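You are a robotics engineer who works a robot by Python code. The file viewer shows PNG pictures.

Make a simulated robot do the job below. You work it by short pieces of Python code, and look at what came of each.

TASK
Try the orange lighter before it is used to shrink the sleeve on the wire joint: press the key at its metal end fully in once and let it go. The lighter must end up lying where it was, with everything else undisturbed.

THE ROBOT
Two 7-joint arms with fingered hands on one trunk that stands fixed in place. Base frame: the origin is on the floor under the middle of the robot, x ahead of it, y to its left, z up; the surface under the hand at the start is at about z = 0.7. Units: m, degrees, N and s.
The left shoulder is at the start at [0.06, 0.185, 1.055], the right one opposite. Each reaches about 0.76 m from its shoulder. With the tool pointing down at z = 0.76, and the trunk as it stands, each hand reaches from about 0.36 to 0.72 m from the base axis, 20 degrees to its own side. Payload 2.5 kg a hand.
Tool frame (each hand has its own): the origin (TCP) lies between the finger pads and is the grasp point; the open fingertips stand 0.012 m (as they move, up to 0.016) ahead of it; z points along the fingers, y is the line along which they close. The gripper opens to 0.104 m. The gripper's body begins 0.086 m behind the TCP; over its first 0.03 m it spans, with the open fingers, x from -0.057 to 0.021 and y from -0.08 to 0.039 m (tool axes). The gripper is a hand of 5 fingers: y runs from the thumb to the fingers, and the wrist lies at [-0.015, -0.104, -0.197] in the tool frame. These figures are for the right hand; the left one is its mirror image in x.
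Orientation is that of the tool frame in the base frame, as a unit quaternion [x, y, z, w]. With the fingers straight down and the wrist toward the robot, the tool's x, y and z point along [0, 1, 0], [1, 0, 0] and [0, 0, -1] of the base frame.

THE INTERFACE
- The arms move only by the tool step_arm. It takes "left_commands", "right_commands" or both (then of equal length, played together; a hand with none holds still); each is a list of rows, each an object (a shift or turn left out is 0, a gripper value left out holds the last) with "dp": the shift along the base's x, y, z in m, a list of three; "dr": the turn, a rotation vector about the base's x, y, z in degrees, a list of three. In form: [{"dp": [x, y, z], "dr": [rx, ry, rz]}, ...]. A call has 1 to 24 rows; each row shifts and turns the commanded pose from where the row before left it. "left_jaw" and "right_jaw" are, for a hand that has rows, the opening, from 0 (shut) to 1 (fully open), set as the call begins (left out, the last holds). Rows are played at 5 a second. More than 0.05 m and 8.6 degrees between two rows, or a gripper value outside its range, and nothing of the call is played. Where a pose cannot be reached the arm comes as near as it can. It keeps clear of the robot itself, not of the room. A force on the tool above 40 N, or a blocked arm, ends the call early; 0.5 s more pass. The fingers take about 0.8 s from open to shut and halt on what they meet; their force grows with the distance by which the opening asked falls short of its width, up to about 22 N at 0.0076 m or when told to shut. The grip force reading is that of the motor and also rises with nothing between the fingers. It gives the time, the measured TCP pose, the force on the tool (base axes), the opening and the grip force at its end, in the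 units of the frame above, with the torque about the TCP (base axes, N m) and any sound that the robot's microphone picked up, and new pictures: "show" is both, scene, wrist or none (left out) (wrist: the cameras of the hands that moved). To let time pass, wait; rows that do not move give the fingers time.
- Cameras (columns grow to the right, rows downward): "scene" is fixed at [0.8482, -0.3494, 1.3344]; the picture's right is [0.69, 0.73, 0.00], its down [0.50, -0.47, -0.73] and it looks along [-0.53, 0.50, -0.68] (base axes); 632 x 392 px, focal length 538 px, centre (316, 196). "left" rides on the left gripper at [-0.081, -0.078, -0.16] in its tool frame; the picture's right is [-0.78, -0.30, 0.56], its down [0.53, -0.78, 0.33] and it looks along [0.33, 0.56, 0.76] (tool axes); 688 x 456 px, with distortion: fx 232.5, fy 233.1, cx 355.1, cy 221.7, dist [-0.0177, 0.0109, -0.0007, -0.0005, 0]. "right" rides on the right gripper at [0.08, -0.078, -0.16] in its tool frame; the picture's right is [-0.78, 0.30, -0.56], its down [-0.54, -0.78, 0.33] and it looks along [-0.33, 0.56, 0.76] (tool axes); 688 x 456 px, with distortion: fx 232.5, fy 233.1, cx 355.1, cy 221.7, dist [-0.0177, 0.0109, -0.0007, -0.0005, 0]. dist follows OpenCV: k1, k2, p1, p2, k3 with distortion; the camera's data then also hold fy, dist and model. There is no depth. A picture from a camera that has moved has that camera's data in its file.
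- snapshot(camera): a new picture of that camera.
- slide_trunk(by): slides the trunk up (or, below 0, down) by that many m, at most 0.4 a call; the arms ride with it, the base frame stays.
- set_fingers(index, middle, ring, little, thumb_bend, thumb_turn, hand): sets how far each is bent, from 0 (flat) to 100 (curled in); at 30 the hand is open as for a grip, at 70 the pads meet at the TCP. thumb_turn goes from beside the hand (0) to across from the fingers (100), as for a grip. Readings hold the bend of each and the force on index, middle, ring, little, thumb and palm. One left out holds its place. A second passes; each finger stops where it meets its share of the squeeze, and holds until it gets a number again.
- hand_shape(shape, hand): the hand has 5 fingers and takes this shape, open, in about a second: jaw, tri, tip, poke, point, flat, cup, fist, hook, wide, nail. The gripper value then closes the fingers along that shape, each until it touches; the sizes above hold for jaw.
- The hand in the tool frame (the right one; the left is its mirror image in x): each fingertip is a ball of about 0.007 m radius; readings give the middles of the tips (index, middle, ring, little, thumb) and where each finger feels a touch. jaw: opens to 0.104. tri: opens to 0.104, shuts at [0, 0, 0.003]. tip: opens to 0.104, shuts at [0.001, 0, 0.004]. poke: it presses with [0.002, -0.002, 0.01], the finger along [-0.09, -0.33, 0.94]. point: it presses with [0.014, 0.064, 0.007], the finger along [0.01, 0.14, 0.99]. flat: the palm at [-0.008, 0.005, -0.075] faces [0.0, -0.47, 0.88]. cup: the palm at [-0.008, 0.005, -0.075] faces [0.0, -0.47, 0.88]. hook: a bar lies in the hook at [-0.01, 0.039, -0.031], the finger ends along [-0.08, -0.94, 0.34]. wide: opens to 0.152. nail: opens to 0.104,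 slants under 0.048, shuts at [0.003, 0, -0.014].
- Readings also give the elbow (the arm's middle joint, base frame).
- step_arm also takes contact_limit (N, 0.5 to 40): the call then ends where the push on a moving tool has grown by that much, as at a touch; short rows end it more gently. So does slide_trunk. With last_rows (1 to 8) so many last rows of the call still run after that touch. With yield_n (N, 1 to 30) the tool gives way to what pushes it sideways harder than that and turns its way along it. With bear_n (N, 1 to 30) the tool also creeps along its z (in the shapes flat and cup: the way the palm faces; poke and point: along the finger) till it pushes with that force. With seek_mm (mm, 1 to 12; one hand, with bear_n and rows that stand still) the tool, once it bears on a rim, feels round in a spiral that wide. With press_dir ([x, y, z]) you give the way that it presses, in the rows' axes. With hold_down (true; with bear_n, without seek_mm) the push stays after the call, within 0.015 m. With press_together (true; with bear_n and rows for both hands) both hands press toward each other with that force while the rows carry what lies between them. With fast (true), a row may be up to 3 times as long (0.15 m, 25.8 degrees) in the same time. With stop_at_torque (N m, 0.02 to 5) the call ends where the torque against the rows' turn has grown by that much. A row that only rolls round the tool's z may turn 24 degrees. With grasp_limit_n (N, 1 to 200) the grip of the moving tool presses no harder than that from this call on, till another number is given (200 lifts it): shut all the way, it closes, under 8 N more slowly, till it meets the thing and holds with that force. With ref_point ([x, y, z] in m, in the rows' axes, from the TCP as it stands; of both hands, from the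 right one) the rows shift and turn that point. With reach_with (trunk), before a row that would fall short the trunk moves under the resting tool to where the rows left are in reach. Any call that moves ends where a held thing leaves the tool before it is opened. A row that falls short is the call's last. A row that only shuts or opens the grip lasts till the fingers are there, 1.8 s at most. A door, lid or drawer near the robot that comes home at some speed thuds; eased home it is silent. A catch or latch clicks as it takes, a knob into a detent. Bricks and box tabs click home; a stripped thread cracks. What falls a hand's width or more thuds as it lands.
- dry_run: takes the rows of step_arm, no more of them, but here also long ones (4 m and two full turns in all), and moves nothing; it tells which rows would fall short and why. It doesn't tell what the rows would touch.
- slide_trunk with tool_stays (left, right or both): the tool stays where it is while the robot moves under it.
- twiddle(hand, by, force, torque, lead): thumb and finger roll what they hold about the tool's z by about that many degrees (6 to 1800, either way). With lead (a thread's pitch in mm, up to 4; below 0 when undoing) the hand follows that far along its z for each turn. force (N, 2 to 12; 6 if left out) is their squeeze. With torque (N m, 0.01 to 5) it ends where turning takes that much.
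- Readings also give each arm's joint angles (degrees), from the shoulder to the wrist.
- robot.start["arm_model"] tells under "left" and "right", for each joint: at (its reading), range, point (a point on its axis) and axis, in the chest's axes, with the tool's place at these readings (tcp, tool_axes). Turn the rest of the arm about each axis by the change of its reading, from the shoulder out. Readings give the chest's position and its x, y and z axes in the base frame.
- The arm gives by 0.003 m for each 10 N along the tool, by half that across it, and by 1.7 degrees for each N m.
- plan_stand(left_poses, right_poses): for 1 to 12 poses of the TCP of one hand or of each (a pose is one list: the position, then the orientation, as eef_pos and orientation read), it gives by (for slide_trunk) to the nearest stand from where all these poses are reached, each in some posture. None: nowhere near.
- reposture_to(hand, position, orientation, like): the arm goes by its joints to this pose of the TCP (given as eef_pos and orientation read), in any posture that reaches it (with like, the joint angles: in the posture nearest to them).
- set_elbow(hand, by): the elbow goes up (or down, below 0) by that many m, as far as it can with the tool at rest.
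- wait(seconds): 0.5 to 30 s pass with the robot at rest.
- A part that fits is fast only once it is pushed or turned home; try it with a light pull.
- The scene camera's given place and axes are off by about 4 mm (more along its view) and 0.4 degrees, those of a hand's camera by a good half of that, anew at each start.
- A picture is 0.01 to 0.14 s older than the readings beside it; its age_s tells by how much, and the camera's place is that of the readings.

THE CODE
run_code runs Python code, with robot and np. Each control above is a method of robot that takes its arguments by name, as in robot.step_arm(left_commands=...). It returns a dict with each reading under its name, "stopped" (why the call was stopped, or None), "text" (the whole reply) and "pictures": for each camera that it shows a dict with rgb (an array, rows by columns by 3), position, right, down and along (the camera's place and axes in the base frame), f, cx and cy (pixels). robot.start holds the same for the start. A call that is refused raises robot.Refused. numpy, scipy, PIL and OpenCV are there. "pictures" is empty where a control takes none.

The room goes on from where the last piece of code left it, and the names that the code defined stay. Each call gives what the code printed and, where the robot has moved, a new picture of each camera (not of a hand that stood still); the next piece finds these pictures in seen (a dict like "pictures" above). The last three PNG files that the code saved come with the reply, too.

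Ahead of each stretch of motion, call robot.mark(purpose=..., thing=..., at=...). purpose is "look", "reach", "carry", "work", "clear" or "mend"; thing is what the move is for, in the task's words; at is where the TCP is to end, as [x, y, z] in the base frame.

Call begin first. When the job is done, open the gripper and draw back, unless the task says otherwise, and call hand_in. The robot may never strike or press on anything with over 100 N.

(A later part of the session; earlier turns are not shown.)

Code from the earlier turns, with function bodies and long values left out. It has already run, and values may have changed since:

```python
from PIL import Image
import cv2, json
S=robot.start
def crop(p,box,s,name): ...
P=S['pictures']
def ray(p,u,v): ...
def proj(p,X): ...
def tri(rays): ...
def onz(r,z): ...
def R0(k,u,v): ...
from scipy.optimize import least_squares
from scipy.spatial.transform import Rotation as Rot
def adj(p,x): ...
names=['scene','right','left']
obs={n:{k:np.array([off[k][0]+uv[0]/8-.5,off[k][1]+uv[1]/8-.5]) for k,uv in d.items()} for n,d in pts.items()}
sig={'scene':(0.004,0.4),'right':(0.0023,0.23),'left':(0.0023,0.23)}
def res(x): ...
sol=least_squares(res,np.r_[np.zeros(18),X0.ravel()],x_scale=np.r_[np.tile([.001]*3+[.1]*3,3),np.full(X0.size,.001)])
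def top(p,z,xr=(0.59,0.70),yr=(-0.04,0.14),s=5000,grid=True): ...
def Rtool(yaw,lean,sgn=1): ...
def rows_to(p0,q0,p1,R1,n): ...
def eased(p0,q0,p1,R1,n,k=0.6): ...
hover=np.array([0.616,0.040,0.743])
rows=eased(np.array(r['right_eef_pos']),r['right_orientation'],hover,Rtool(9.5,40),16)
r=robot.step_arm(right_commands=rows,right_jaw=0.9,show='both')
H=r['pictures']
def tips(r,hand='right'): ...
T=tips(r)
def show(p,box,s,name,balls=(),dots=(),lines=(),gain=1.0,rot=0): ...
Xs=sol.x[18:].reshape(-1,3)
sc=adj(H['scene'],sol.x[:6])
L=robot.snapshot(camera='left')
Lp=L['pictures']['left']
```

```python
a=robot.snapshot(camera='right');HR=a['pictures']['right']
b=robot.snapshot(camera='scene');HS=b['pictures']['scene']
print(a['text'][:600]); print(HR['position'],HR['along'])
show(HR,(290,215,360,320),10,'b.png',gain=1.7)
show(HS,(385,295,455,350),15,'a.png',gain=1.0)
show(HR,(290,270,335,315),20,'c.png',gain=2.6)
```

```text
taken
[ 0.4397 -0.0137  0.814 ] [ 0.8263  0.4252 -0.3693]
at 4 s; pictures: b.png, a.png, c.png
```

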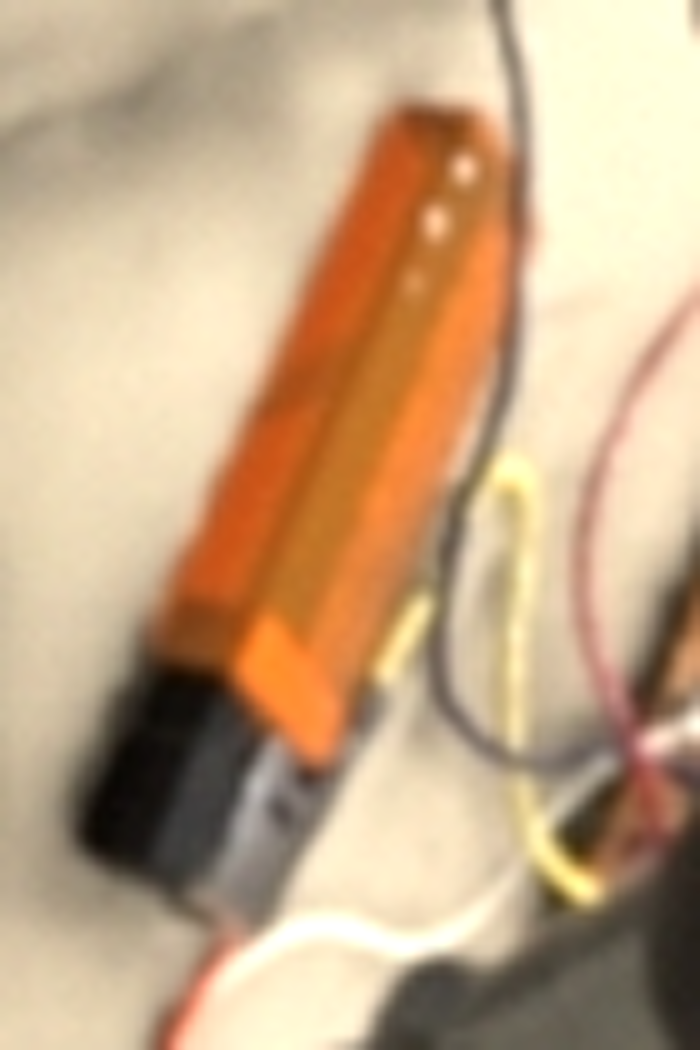

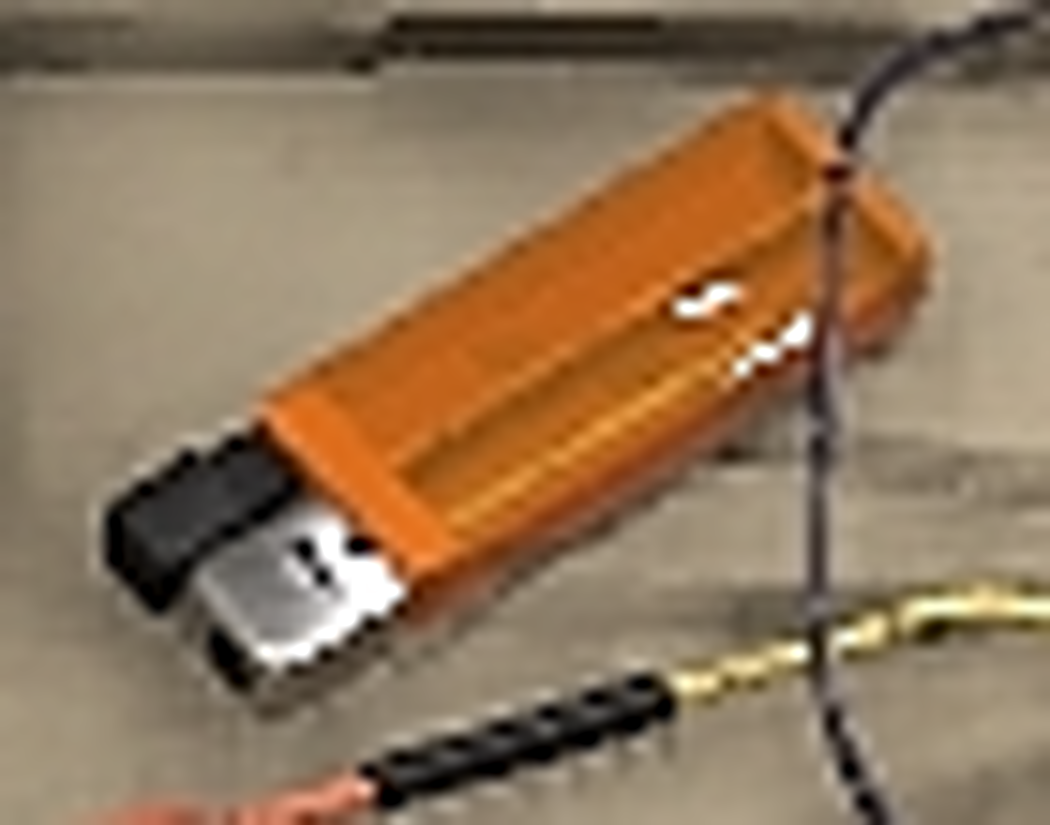

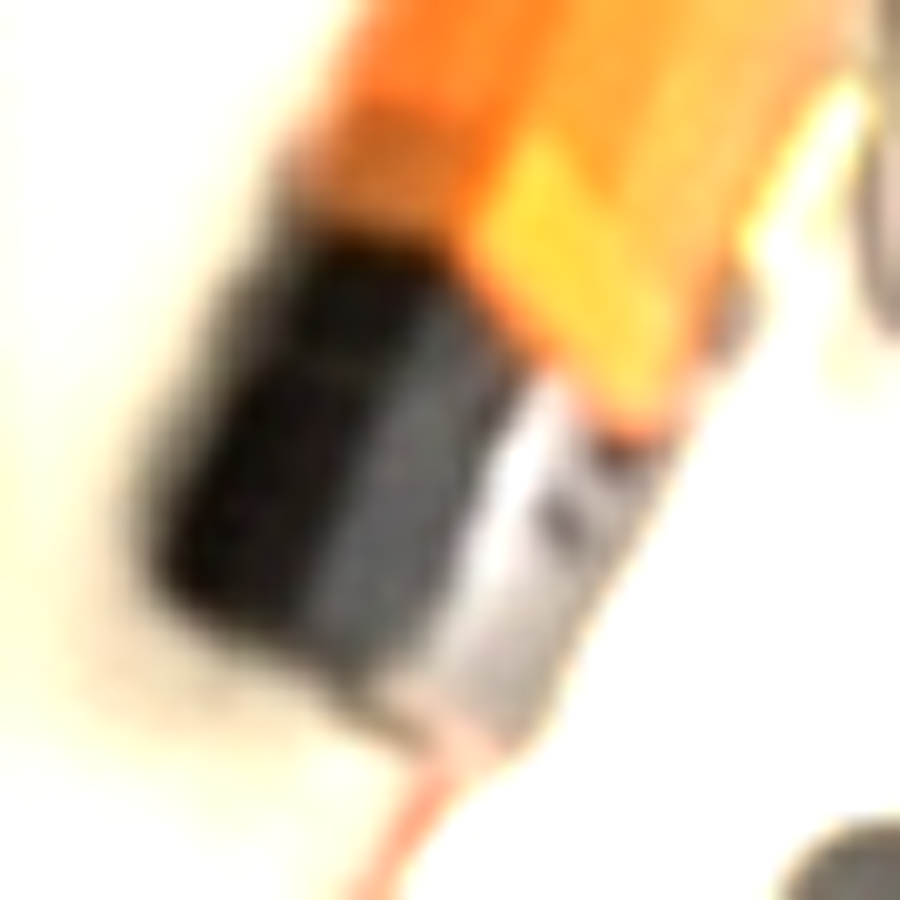

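```python
def adjc(p,x):  # error fixed in the camera's own frame
    M=np.stack([p['right'],p['down'],p['along']],1);q=dict(p)
    q['position']=np.array(p['position'])+M@x[:3]
    M2=M@Rot.from_rotvec(np.radians(x[3:6])).as_matrix()
    q['right'],q['down'],q['along']=M2.T
    return q
def px(o,s,u,v):return np.array([o[0]+u/s-.5,o[1]+v/s-.5])
# model: origin = body front, near side, table level. s along to the rear, w to the far side, h up
def LP(m,s,w,h):
    th=np.radians(m[3]);return np.array(m[:3])+s*np.array([np.sin(th),np.cos(th),0])+w*np.array([np.cos(th),-np.sin(th),0])+[0,0,h]
def corners(m):
    Lb,W,Hh,Lk,k0,k1,Lc=m[4:11];e=0.0008
    return dict(fnt=LP(m,0,0,Hh),fft=LP(m,0,W,Hh),fnb=LP(m,0,0,0),rnt=LP(m,Lb,0,Hh),rft=LP(m,Lb,W,Hh),rnb=LP(m,Lb,0,0),
      knt=LP(m,-Lk,k0,Hh-e),kft=LP(m,-Lk,k1,Hh-e),knb=LP(m,-Lk,k0,e),kfb=LP(m,-Lk,k1,e),cft=LP(m,-Lc,W-e,Hh-e/2),cfb=LP(m,-Lc,W-e,e/2),cnt=LP(m,-Lc,k1+0.0005,Hh-e/2))
oS={k:px((385,295),15,*v) for k,v in dict(fnt=(258,412),fft=(412,585),rnt=(775,88),rft=(935,255),knt=(112,512),knb=(105,555),kfb=(160,612),cnt=(195,575),cft=(265,665),cfb=(265,718)).items()}
oR={k:px((290,215),10,*v) for k,v in dict(fnt=(232,672),fft=(320,768),fnb=(150,650),rnt=(475,110),rnb=(395,105),rft=(535,240),knb=(80,840),knt=(150,872),cft=(265,935)).items()}
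wires=['sleeve_y','sleeve_o','wire_end','white_end','grey_end']
obs2={n:dict(obs[n]) for n in wires}
obs2['wire_end']['hov']=px((280,185),6,436,96);obs2['white_end']['hov']=px((280,185),6,120,872);obs2['sleeve_y']['hov']=px((290,215),10,378,688)
tipobs=[('scene',T[0],px((355,255),8,686,204),.5),('scene',T[4],px((355,255),8,188,505),.7),('hov',T[0],px((280,185),6,517,180),.6),('hov',T[4],px((280,185),6,272,880),1.2),('left',T[0],px((410,110),8,222,542),.7)]
def cams(x):return dict(scene=adjc(P['scene'],x[:6]),right=adjc(P['right'],x[6:12]),hov=adjc(HR,x[6:12]),left=adjc(P['left'],x[12:18]))
def res2(x):
    Cc=cams(x);m=x[18:29];X=x[29:].reshape(-1,3);c=corners(m);r_=[]
    for k,uv in oS.items():r_+=list((proj(Cc['scene'],c[k])[0]-uv)/.6)
    for k,uv in oR.items():r_+=list((proj(Cc['hov'],c[k])[0]-uv)/.9)
    for j,n in enumerate(wires):
        for k,uv in obs2[n].items():r_+=list((proj(Cc[k],X[j])[0]-uv)/.5)
    for k,Xt,uv,s in tipobs:r_+=list((proj(Cc[k],Xt)[0]-uv)/s)
    for i,k in enumerate(names): r_+=list(x[6*i:6*i+3]/sig[k][0])+list(x[6*i+3:6*i+6]/sig[k][1])
    return np.array(r_)
x0=np.r_[np.zeros(18),[0.621,0.016,0.702,9,0.062,0.023,0.011,0.017,0,0.010,0.014],Xs[:5].ravel()]
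xs=np.r_[np.tile([.001]*3+[.1]*3,3),[.001]*3,.3,[.001]*7,[.001]*15]
s2=least_squares(res2,x0,x_scale=xs)
np.set_printoptions(suppress=True,linewidth=150)
m=s2.x[18:29];print(s2.cost,s2.x[:18].reshape(3,6).round(4));print(m.round(4));print(s2.x[29:].reshape(-1,3).round(4))
print('sd',np.sqrt(np.diag(np.linalg.inv(s2.jac.T@s2.jac)))[18:29].round(4))
def boxlines(m,s0,s1,w0,w1,h0,h1):
    Ls=[[LP(m,s0,w0,h),LP(m,s1,w0,h),LP(m,s1,w1,h),LP(m,s0,w1,h),LP(m,s0,w0,h)] for h in(h0,h1)]
    return Ls+[[LP(m,s,w,h0),LP(m,s,w,h1)] for s in(s0,s1) for w in(w0,w1)]
def model(m):
    Lb,W,Hh,Lk,k0,k1,Lc=m[4:11]
    return boxlines(m,0,Lb,0,W,0,Hh)+boxlines(m,-Lk,0,k0,k1,.0008,Hh-.0008)+boxlines(m,-Lc,0,k1+.0005,W-.0008,.0004,Hh-.0004)
Cc=cams(s2.x)
show(Cc['hov'],(280,190,385,345),7,'b.png',gain=1.6,lines=model(m),balls=[T[0],T[4]])
show(adjc(HS,s2.x[:6]),(365,270,455,350),12,'a.png',lines=model(m),balls=[T[0],T[4]])
show(Cc['right'],(125,75,205,140),12,'c.png',lines=model(m))
```

```text
10.703860211447719 [[-0.0015 -0.0002  0.001  -0.0886 -0.1913  0.2211]
 [ 0.0002  0.0006  0.0003 -0.0569 -0.0036 -0.1951]
 [-0.0011  0.0003  0.0023 -0.0707 -0.1759  0.0702]]
[0.6221 0.0172 0.7015 9.9525 0.0622 0.0219 0.0089 0.0172 0.0009 0.0089 0.0157]
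[[ 0.6638  0.0255  0.7031]
 [ 0.6517 -0.0009  0.7029]
 [ 0.665   0.1301  0.702 ]
 [ 0.6413 -0.0225  0.7019]
 [ 0.6922 -0.0074  0.701 ]]
sd [0.0007 0.0005 0.0007 0.5314 0.0006 0.0006 0.0006 0.0005 0.0008 0.0009 0.0006]
at 4 s; pictures: b.png, a.png, c.png
```

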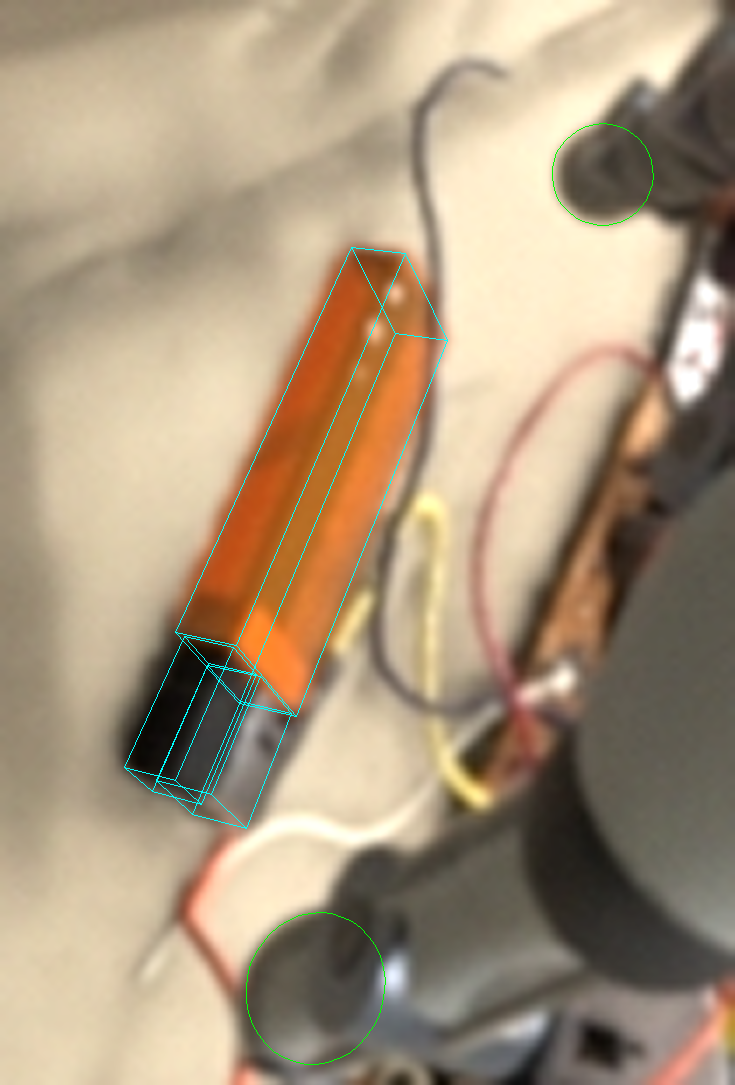

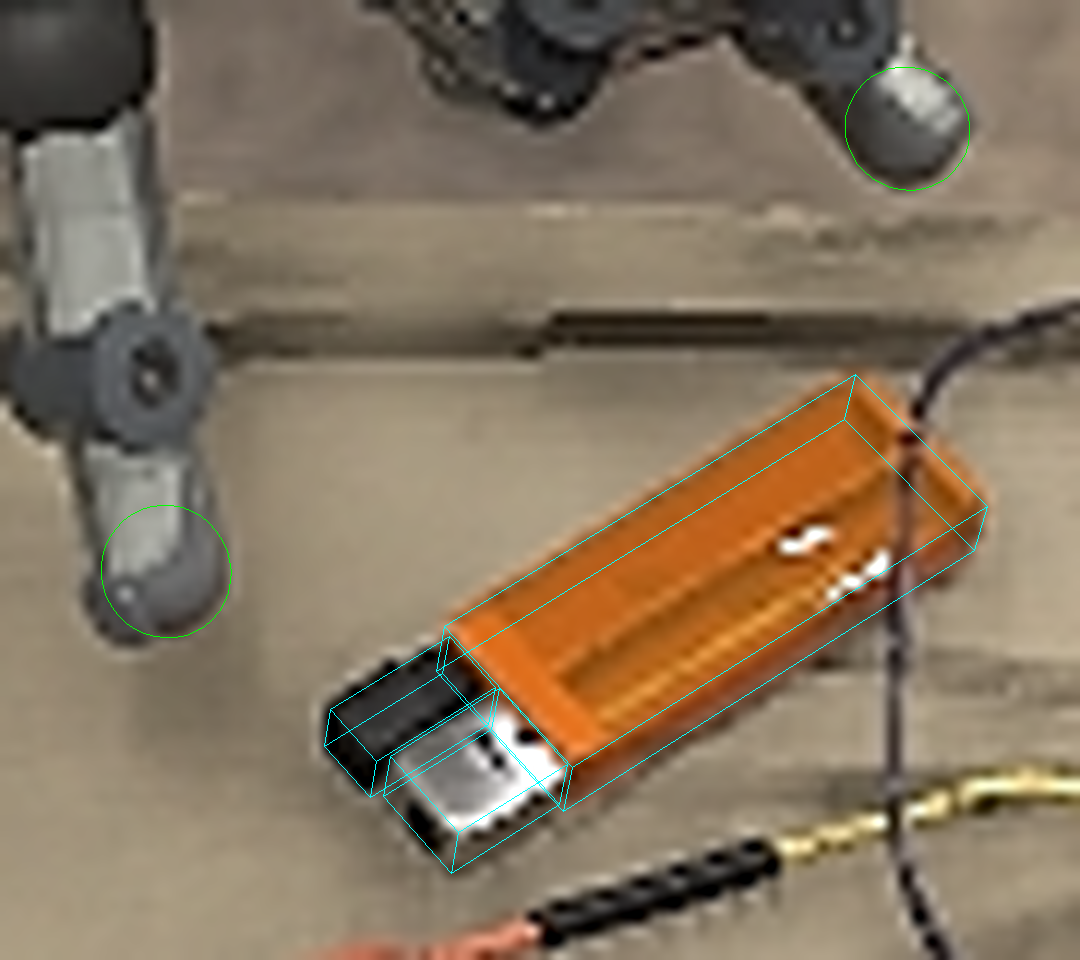

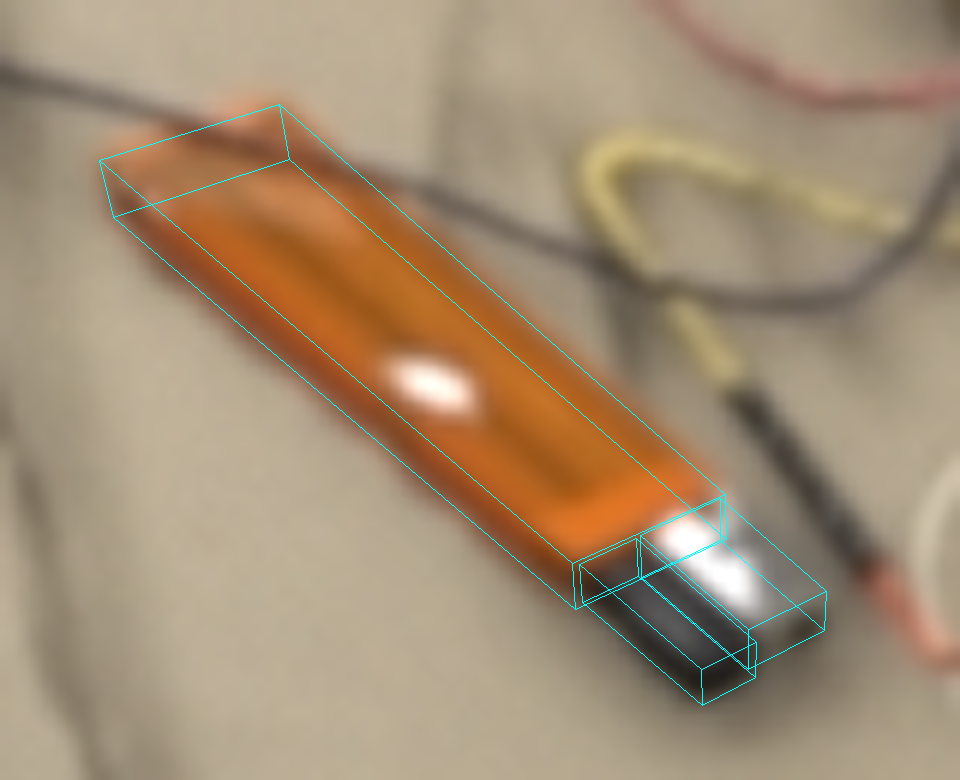

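```python
AM=S['arm_model']['right']
def fk(q,chest=np.array([0.0002,0.0003,1.0545])):
    R=Rot.identity();t=np.zeros(3);pp=[]
    for i in range(7):
        p=np.array(AM['point'][i]);ax=np.array(AM['axis'][i]);ax=ax/np.linalg.norm(ax)
        pp.append(R.apply(p)+t+chest)
        Ri=Rot.from_rotvec(ax*np.radians(q[i]-AM['at'][i]))
        t=R.apply(p-Ri.apply(p))+t;R=R*Ri
    return R.apply(AM['tcp'])+t+chest,R*Rot.from_matrix(np.array(AM['tool_axes']).T),pp
q0=np.array(r['right_joint angles'])
p_,R_,pp=fk(q0);print(p_,R_.as_quat(),pp[3])
def ik(p,R,q,ez):
    def f(q):
        a,b,pp=fk(q);return np.r_[(a-p)*1000,(b*R.inv()).as_rotvec(degrees=True)*3,(pp[3][2]-ez)*300]
    s=least_squares(f,q);return s.x,s.cost
for lean in(34,40,46):
    for ez in(1.04,1.02,1.0,0.97,0.94):
        q,c=ik(np.array([0.627,0.038,0.711]),Rtool(11,lean),q0,ez);print(lean,ez,q.round(0),round(c,2))
print(robot.dry_run(right_commands=[{'dp':[0,0,0]}])['text'])
```

```text
[0.61477113 0.0377344  0.7423844 ] [ 0.07921126  0.93677732 -0.02678311  0.3397889 ] [ 0.32908664 -0.20971042  1.03511174]
34 1.04 [  91.   -7. -155.   47. -133.   -8. -137.] 0.0
34 1.02 [  86.    0. -134.   47.  -42.    8. -249.] 0.0
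34 1.0 [  80.    4. -119.   47.  -75.   14. -230.] 0.0
34 0.97 [  72.    7.  -98.   47.  -97.   22. -228.] 0.0
34 0.94 [  64.    6.  -77.   47. -112.   31. -233.] 0.0
40 1.04 [  91.   -4. -150.   53. -228.    6.  -51.] 0.0
40 1.02 [  86.    2. -133.   53. -140.    5. -155.] 0.0
40 1.0 [  81.    6. -120.   53. -120.   10. -188.] 0.0
40 0.97 [  73.    9. -102.   53. -119.   18. -206.] 0.0
40 0.94 [  64.    9.  -84.   53. -124.   25. -218.] 0.0
46 1.04 [  91.   -5. -151.   58. -204.   14.  -77.] 0.0
46 1.02 [  86.    2. -136.   58. -183.   12. -114.] 0.0
46 1.0 [  81.    6. -123.   58. -165.   13. -145.] 0.0
46 0.97 [  73.   10. -106.   58. -149.   17. -177.] 0.0
46 0.94 [  65.   11.  -90.   58. -144.   21. -199.] 0.0
every row is in reach
right fingertips at the last pose, as now bent (base frame): [[0.627, 0.092, 0.739], [0.592, 0.039, 0.784], [0.599, 0.035, 0.801], [0.603, 0.033, 0.814], [0.609, -0.014, 0.74]]
at 4 s; pictures: scene
```

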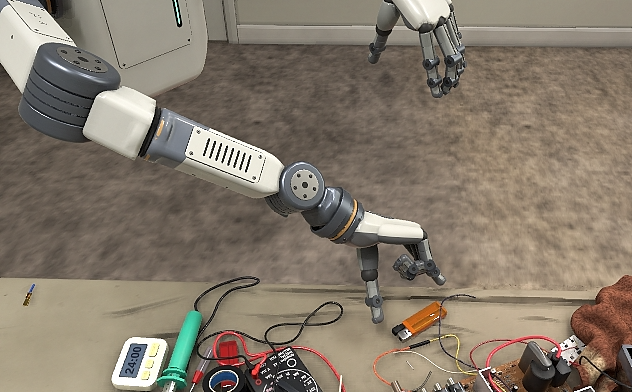

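```python
def pose_for(th_w,ix_w,th_t,ix_t,lean):
    d=(ix_w-th_w)/np.linalg.norm(ix_w-th_w);dt=(ix_t-th_t)/np.linalg.norm(ix_t-th_t)
    R0_=Rtool(np.degrees(np.arctan2(d[0],d[1])),lean)
    v=R0_.apply(dt);ax=np.cross(v,d);R=Rot.from_rotvec(ax/np.linalg.norm(ax)*np.arcsin(np.linalg.norm(ax)))*R0_
    return (th_w+ix_w)/2-R.apply((th_t+ix_t)/2),R
th_w=LP(m,-0.0245,0.0018,0);ix_w=LP(m,0.0695,0.0042,0);th_w[2]=ix_w[2]=0.7083
pF,RF=pose_for(th_w,ix_w,np.array([0,-0.047,0.003]),np.array([0.0002,0.047,0.0053]),43)
print(th_w,ix_w,pF,RF.as_quat())
cmd_p,cmd_R=hover.copy(),Rtool(9.5,40)
nvec=np.array([np.cos(np.radians(m[3])),-np.sin(np.radians(m[3])),0]);avec=np.array([-nvec[1],nvec[0],0])
way=[pF-0.011*nvec+[0,0,0.022],pF-0.010*nvec+[0,0,0.013],pF-0.009*nvec+[0,0,0.006],pF-0.006*nvec+[0,0,0.002],pF-0.003*nvec+[0,0,0.0005],pF]
rv=(RF*cmd_R.inv()).as_rotvec(degrees=True);fr=[.4,.4,.2,0,0,0]
rows=[];pp_=cmd_p
for w,f in zip(way,fr):rows.append({'dp':[float(v) for v in w-pp_],'dr':[float(v) for v in rv*f]});pp_=w
d=robot.dry_run(right_commands=rows);print(d['text'])
if 'every row' in d['text']:
    robot.mark(purpose='reach',thing='orange lighter',at=[float(v) for v in pF])
    r=robot.step_arm(right_commands=rows,contact_limit=4,show='both');print(r['text'])
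    cmd_p,cmd_R=pF.copy(),RF
    def state(r,m=m):
        T=tips(r)
        for n,t in(('thumb',T[4]),('index',T[0])):
            v=t-m[:3];print(n,t.round(4),'s,w,z mm',round(v@avec*1000,1),round(v@nvec*1000,1),round((t[2]-0.7)*1000,1))
        return T
    T=state(r)
    def views(pic,T,lines=()):
        show(adjc(pic['right'],s2.x[6:12]),(295,180,405,365),6,'b.png',gain=1.6,balls=[T[0],T[4]],lines=lines)
        show(adjc(pic['scene'],s2.x[:6]),(370,280,465,360),11,'a.png',balls=[T[0],T[4]],lines=lines)
    views(r['pictures'],T)
```

```text
[ 0.61965926 -0.00722324  0.7083    ] [0.63826926 0.08494741 0.7083    ] [0.62624226 0.0393079  0.71140233] [ 0.08904727  0.92608269 -0.02473419  0.36582736]
every row is in reach
right fingertips at the last pose, as now bent (base frame): [[0.639, 0.091, 0.709], [0.6, 0.039, 0.751], [0.606, 0.034, 0.768], [0.609, 0.032, 0.781], [0.618, -0.015, 0.708]]
time: 6.6
left_eef_pos: [0.4529, 0.1886, 0.9543]
left_orientation: [0.707, 0.707, 0.0, 0.0]
left_ft_force: [-0.5, 0.1, -0.4]
left_wrist_torque: [0.0, 0.01, 0.04]
left_width: 0.1038
left_grip_force: 0.0
left_shape: jaw
left_bend: [30.0, 30.0, 30.0, 30.0, 30.0, 97.0]
left_finger forces: [0.0, 0.0, 0.0, 0.0, 0.0, 0.1]
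left_fingertips: [[-0.0055, 0.0577, 0.0028], [0.0104, 0.0589, 0.0037], [0.0275, 0.0599, 0.0], [0.0434, 0.0567, -0.0185], [-0.0001, -0.0589, 0.0015]]
left_joint angles: [71.6, 52.5, -45.4, 118.9, 61.3, -100.6, 50.9]
left_elbow: [0.2321, 0.3912, 1.0155]
right_eef_pos: [0.6256, 0.0385, 0.7096]
right_orientation: [0.088, 0.926, -0.025, 0.367]
right_ft_force: [-0.7, -0.2, 0.2]
right_wrist_torque: [0.01, 0.01, 0.0]
right_width: 0.0941
right_grip_force: 0.1
right_shape: tip
right_bend: [33.0, 93.0, 95.0, 96.0, 35.0, 98.0]
right_finger forces: [0.1, 0.1, 0.0, 0.1, 0.3, 0.0]
right_fingertips: [[0.0002, 0.0546, 0.0036], [-0.0091, -0.0039, -0.0474], [-0.0244, -0.0069, -0.0561], [-0.0373, -0.0081, -0.0619], [-0.0001, -0.0553, 0.0023]]
right_joint angles: [78.3, 7.7, -117.2, 55.9, -144.4, 10.6, -169.3]
right_elbow: [0.3226, -0.2031, 0.9936]
right joints allow a turn about the tool's z of: [10.0, 0.0]
trunk travel left (down, up): [-0.45, 0.49]
chest position: [-0.0002, 0.0006, 1.0546]
chest axes: [[1.0, 0.0, 0.0], [0.0, 1.0, 0.0], [0.0, 0.0, 1.0]]
thumb [ 0.6172 -0.0161  0.707 ] s,w,z mm -33.7 0.9 7.0
index [0.6378 0.0918 0.7078] s,w,z mm 76.2 2.5 7.8
at 7 s; pictures: scene, right, b.png, a.png
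```

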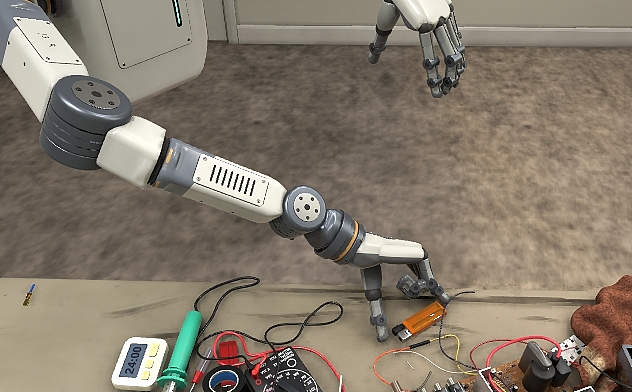

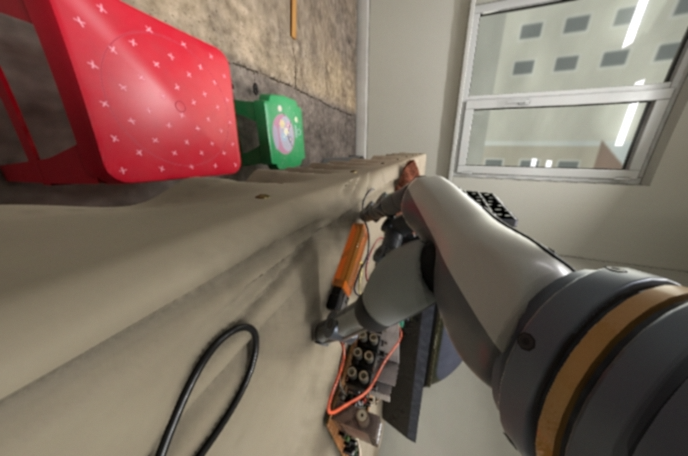

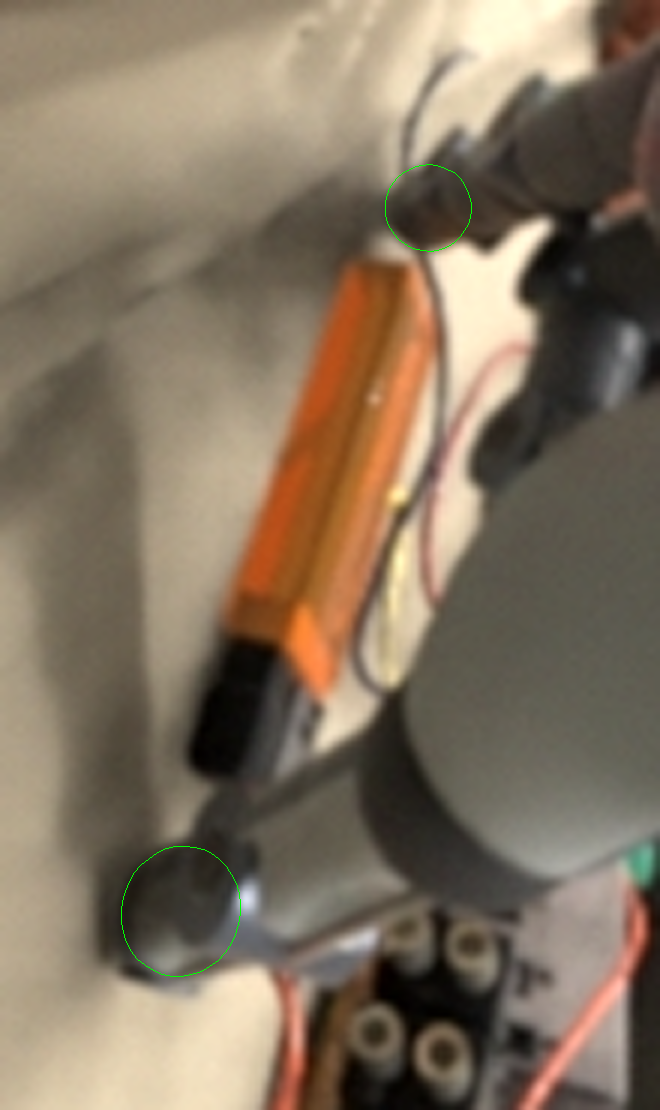

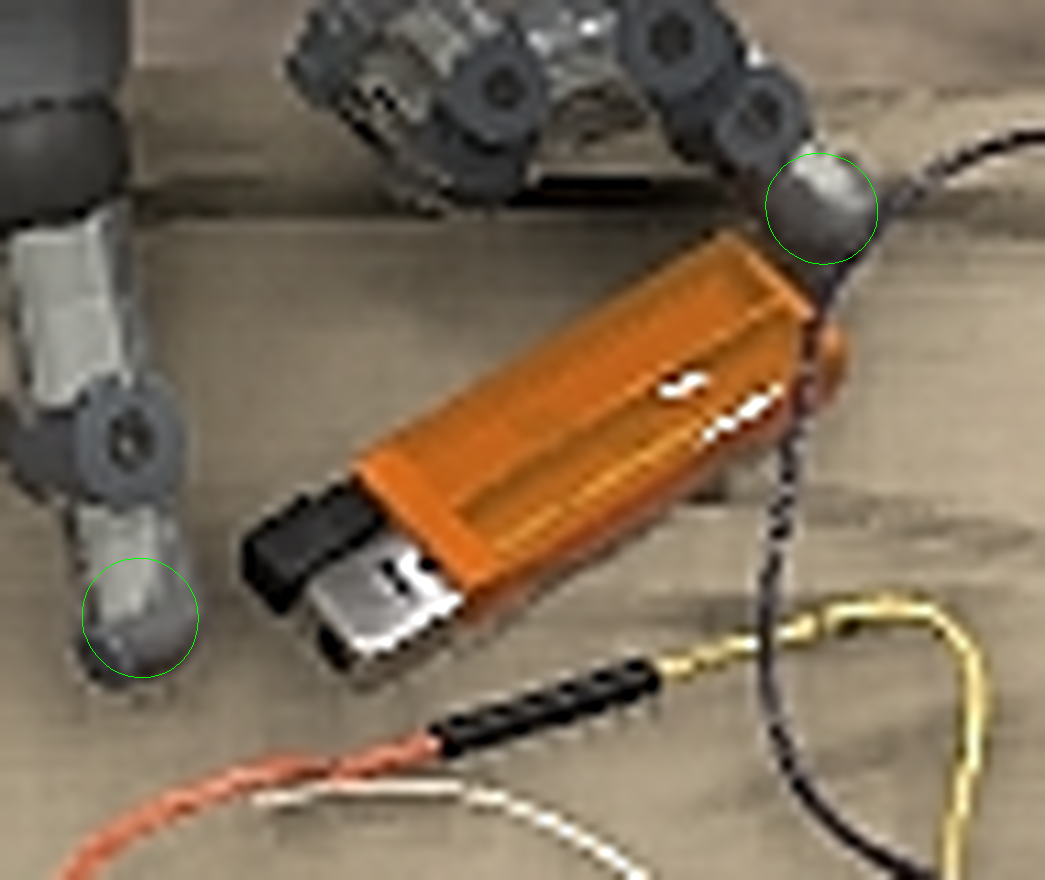

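```python
dp=0.0010*nvec+0.0006*avec+np.array([0,0,0.0011])
r=robot.step_arm(right_commands=[{'dp':[float(v) for v in dp]},{'dp':[0,0,0]},{'dp':[0,0,0]}],right_jaw=0.82,show='both')
cmd_p=cmd_p+dp
def brief(r):
    print('stopped',r['stopped']);print('\n'.join(l for l in r['text'].split('\n') if not l.startswith(('left_','chest','trunk'))))
brief(r);T=state(r);views(r['pictures'],T);pre=r
```

```text
stopped None
time: 7.6
right_eef_pos: [0.6272, 0.0381, 0.7119]
right_orientation: [0.088, 0.926, -0.025, 0.367]
right_ft_force: [0.3, -0.8, -0.2]
right_mean force: [0.16, -0.33, -0.12]
right_wrist_torque: [0.0, -0.01, -0.03]
right_width: 0.0853
right_grip_force: 0.1
right_shape: tip
right_bend: [37.0, 93.0, 95.0, 96.0, 38.0, 98.0]
right_finger forces: [0.1, 0.0, 0.1, 0.0, 0.0, 0.0]
right_fingertips: [[0.0001, 0.0495, 0.0042], [-0.0091, -0.0039, -0.0474], [-0.0244, -0.0069, -0.0561], [-0.0353, -0.0079, -0.0619], [-0.0009, -0.0506, 0.0036]]
right_joint angles: [78.7, 7.3, -117.9, 55.4, -143.7, 10.2, -169.3]
right_elbow: [0.3228, -0.2032, 0.9933]
right joints allow a turn about the tool's z of: [10.0, 0.0]
thumb [ 0.6211 -0.0122  0.709 ] s,w,z mm -29.1 4.1 9.0
index [0.6389 0.0863 0.7097] s,w,z mm 71.0 4.6 9.7
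at 8 s; pictures: scene, right, b.png, a.png
```

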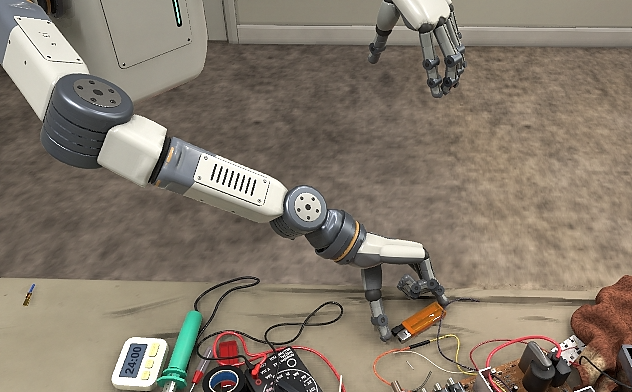

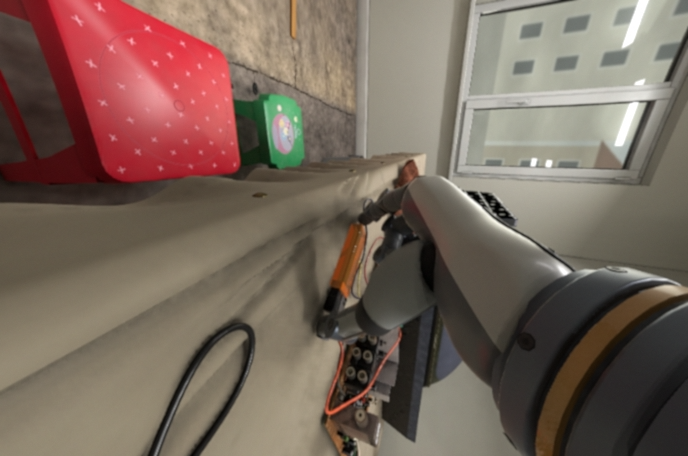

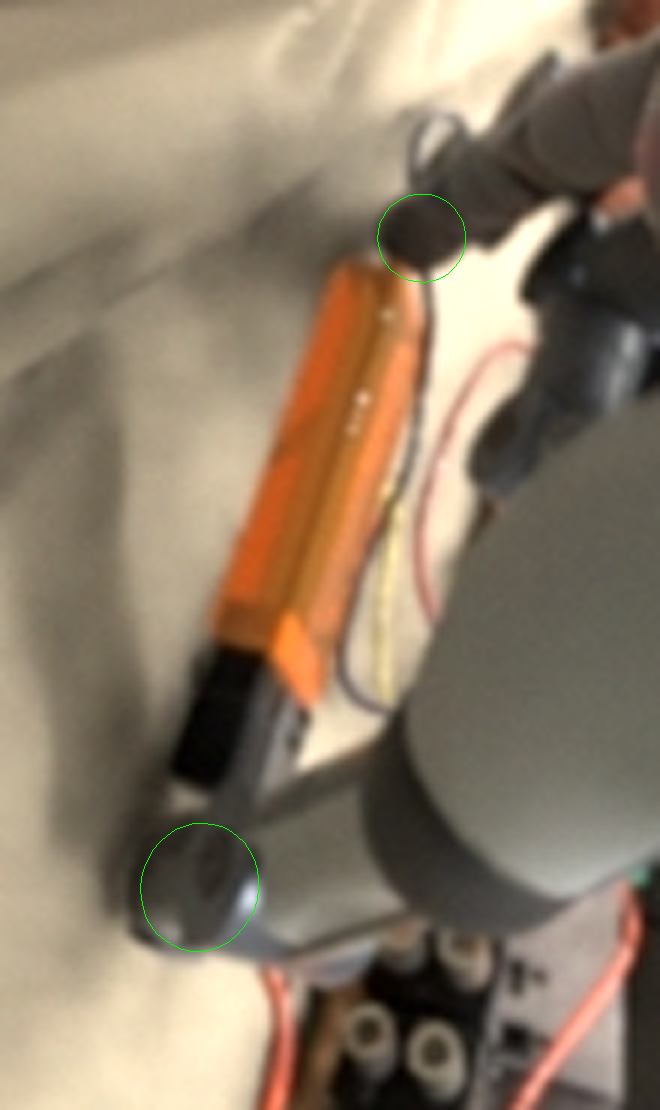

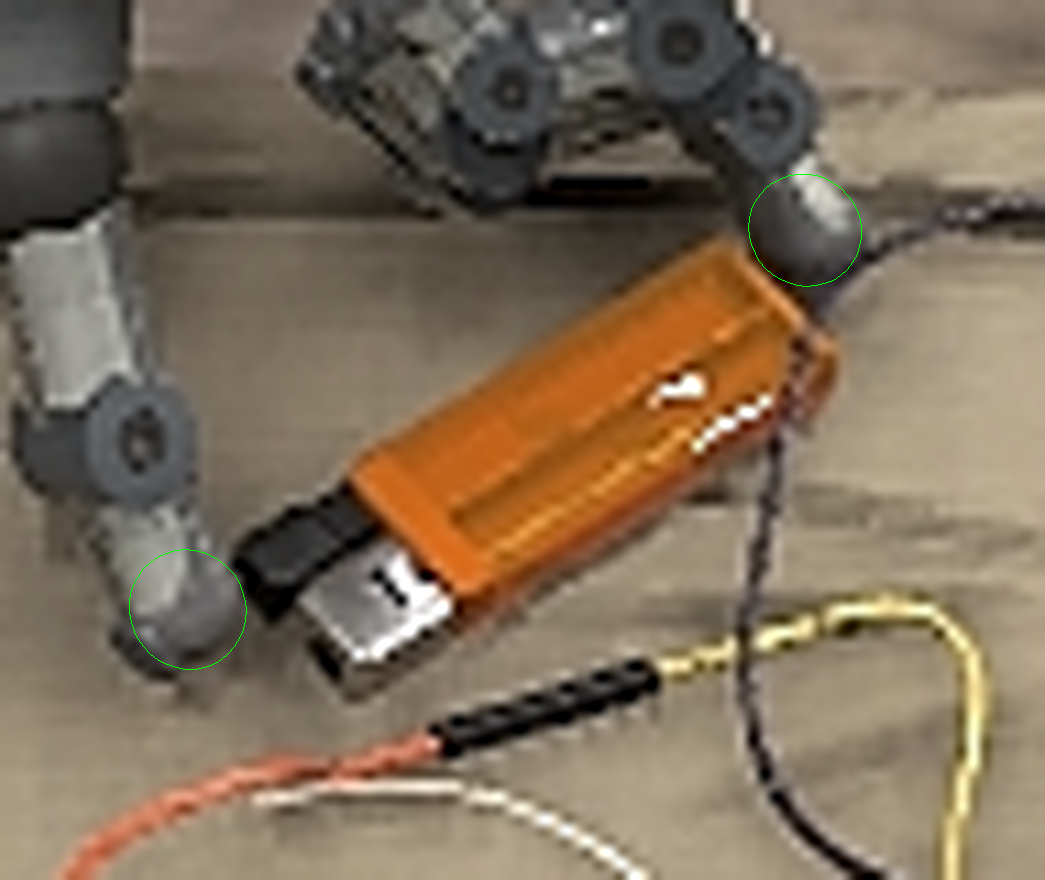

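```python
dp=-0.0016*nvec+np.array([0,0,-0.0011])
r=robot.step_arm(right_commands=[{'dp':[float(v) for v in dp],'dr':[0,0,-0.6]}],show='both')
cmd_p=cmd_p+dp;cmd_R=Rot.from_rotvec([0,0,-0.6],degrees=True)*cmd_R
brief(r);T=state(r)
m1=m.copy();m1[:3]-=0.0015*avec
views(r['pictures'],T,model(m1));pre=r
```

```text
stopped None
time: 8.0
right_eef_pos: [0.626, 0.039, 0.7113]
right_orientation: [0.093, 0.925, -0.027, 0.367]
right_ft_force: [0.2, -0.4, -0.1]
right_wrist_torque: [0.02, 0.01, -0.01]
right_width: 0.0869
right_grip_force: 0.0
right_shape: tip
right_bend: [37.0, 93.0, 95.0, 96.0, 37.0, 98.0]
right_finger forces: [0.1, 0.0, 0.0, 0.1, 0.0, 0.0]
right_fingertips: [[0.0001, 0.0495, 0.0042], [-0.0091, -0.0039, -0.0474], [-0.0244, -0.0069, -0.0561], [-0.0353, -0.0079, -0.0619], [-0.0009, -0.0506, 0.0036]]
right_joint angles: [77.9, 7.7, -116.2, 56.1, -145.2, 11.8, -169.0]
right_elbow: [0.3198, -0.2049, 0.9908]
right joints allow a turn about the tool's z of: [10.0, 0.0]
thumb [ 0.6194 -0.0112  0.7084] s,w,z mm -28.5 2.2 8.4
index [0.6383 0.0871 0.7091] s,w,z mm 71.6 3.8 9.1
at 8 s; pictures: scene, b.png, a.png
```

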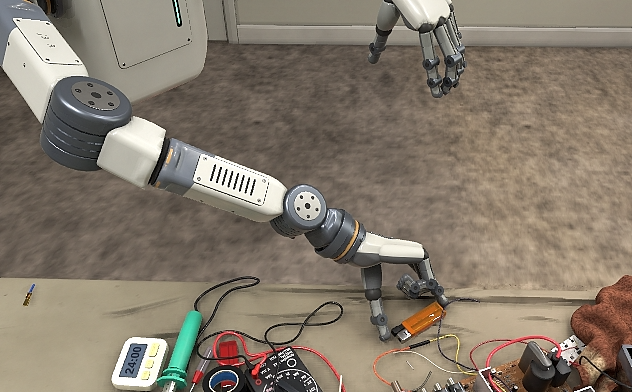

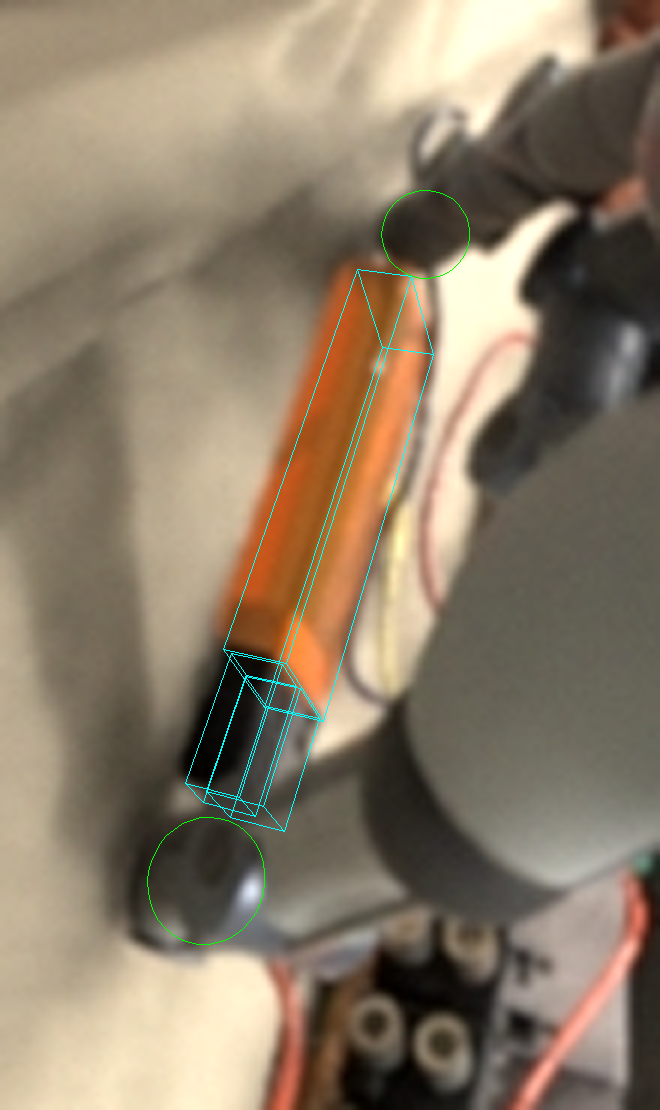

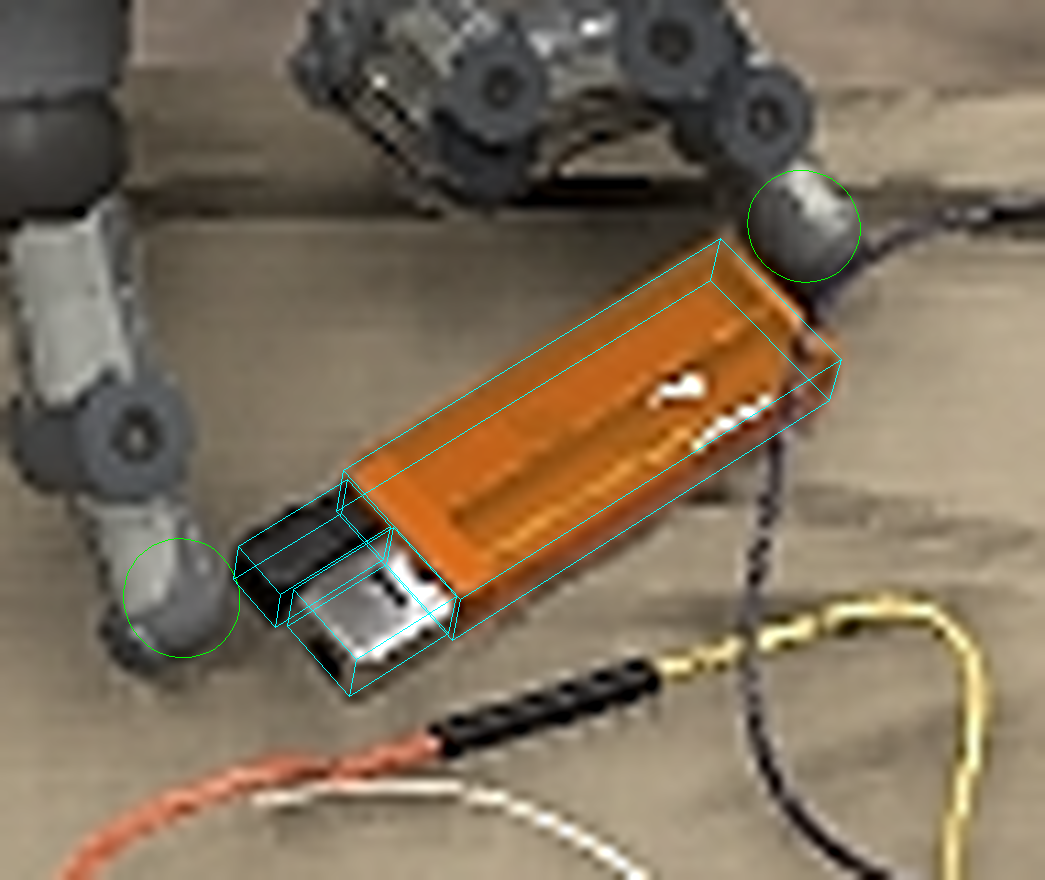

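```python
robot.mark(purpose='work',thing='key of the orange lighter',at=[float(v) for v in cmd_p])
dp=np.array([0,0,-0.0005])
r=robot.step_arm(right_commands=[{'dp':[float(v) for v in dp]},{'dp':[0,0,0]},{'dp':[0,0,0]},{'dp':[0,0,0]}],right_jaw=0.0,grasp_limit_n=2,show='both')
cmd_p=cmd_p+dp
brief(r);T=state(r);views(r['pictures'],T);touch=r
```

```text
stopped None
time: 9.5
right_eef_pos: [0.626, 0.038, 0.7112]
right_orientation: [0.093, 0.925, -0.026, 0.366]
right_ft_force: [0.5, -0.1, 1.0]
right_mean force: [-0.21, -0.49, 1.16]
right_wrist_torque: [-0.02, 0.01, 0.0]
right_width: 0.0797
right_grip_force: 2.3
right_shape: tip
right_bend: [40.0, 95.0, 97.0, 98.0, 39.0, 99.0]
right_finger forces: [2.3, 0.0, 0.0, 0.0, 3.1, 0.0]
right_fingertips: [[-0.0005, 0.0446, 0.004], [-0.0098, -0.0041, -0.0516], [-0.0248, -0.0057, -0.0584], [-0.0357, -0.0073, -0.0639], [-0.0008, -0.0478, 0.0028]]
right_touch: [[-0.0014, 0.0398, 0.0042], -, -, -, [-0.0005, -0.0444, 0.0039]]
right_joint angles: [77.8, 7.6, -116.2, 56.0, -145.2, 11.9, -169.0]
right_elbow: [0.3252, -0.2048, 0.9901]
right joints allow a turn about the tool's z of: [10.0, 0.0]
thumb [ 0.6193 -0.0094  0.7087] s,w,z mm -26.7 1.8 8.7
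index [0.6376 0.0812 0.7095] s,w,z mm 65.7 4.2 9.5
at 9 s; pictures: scene, right, b.png, a.png
```

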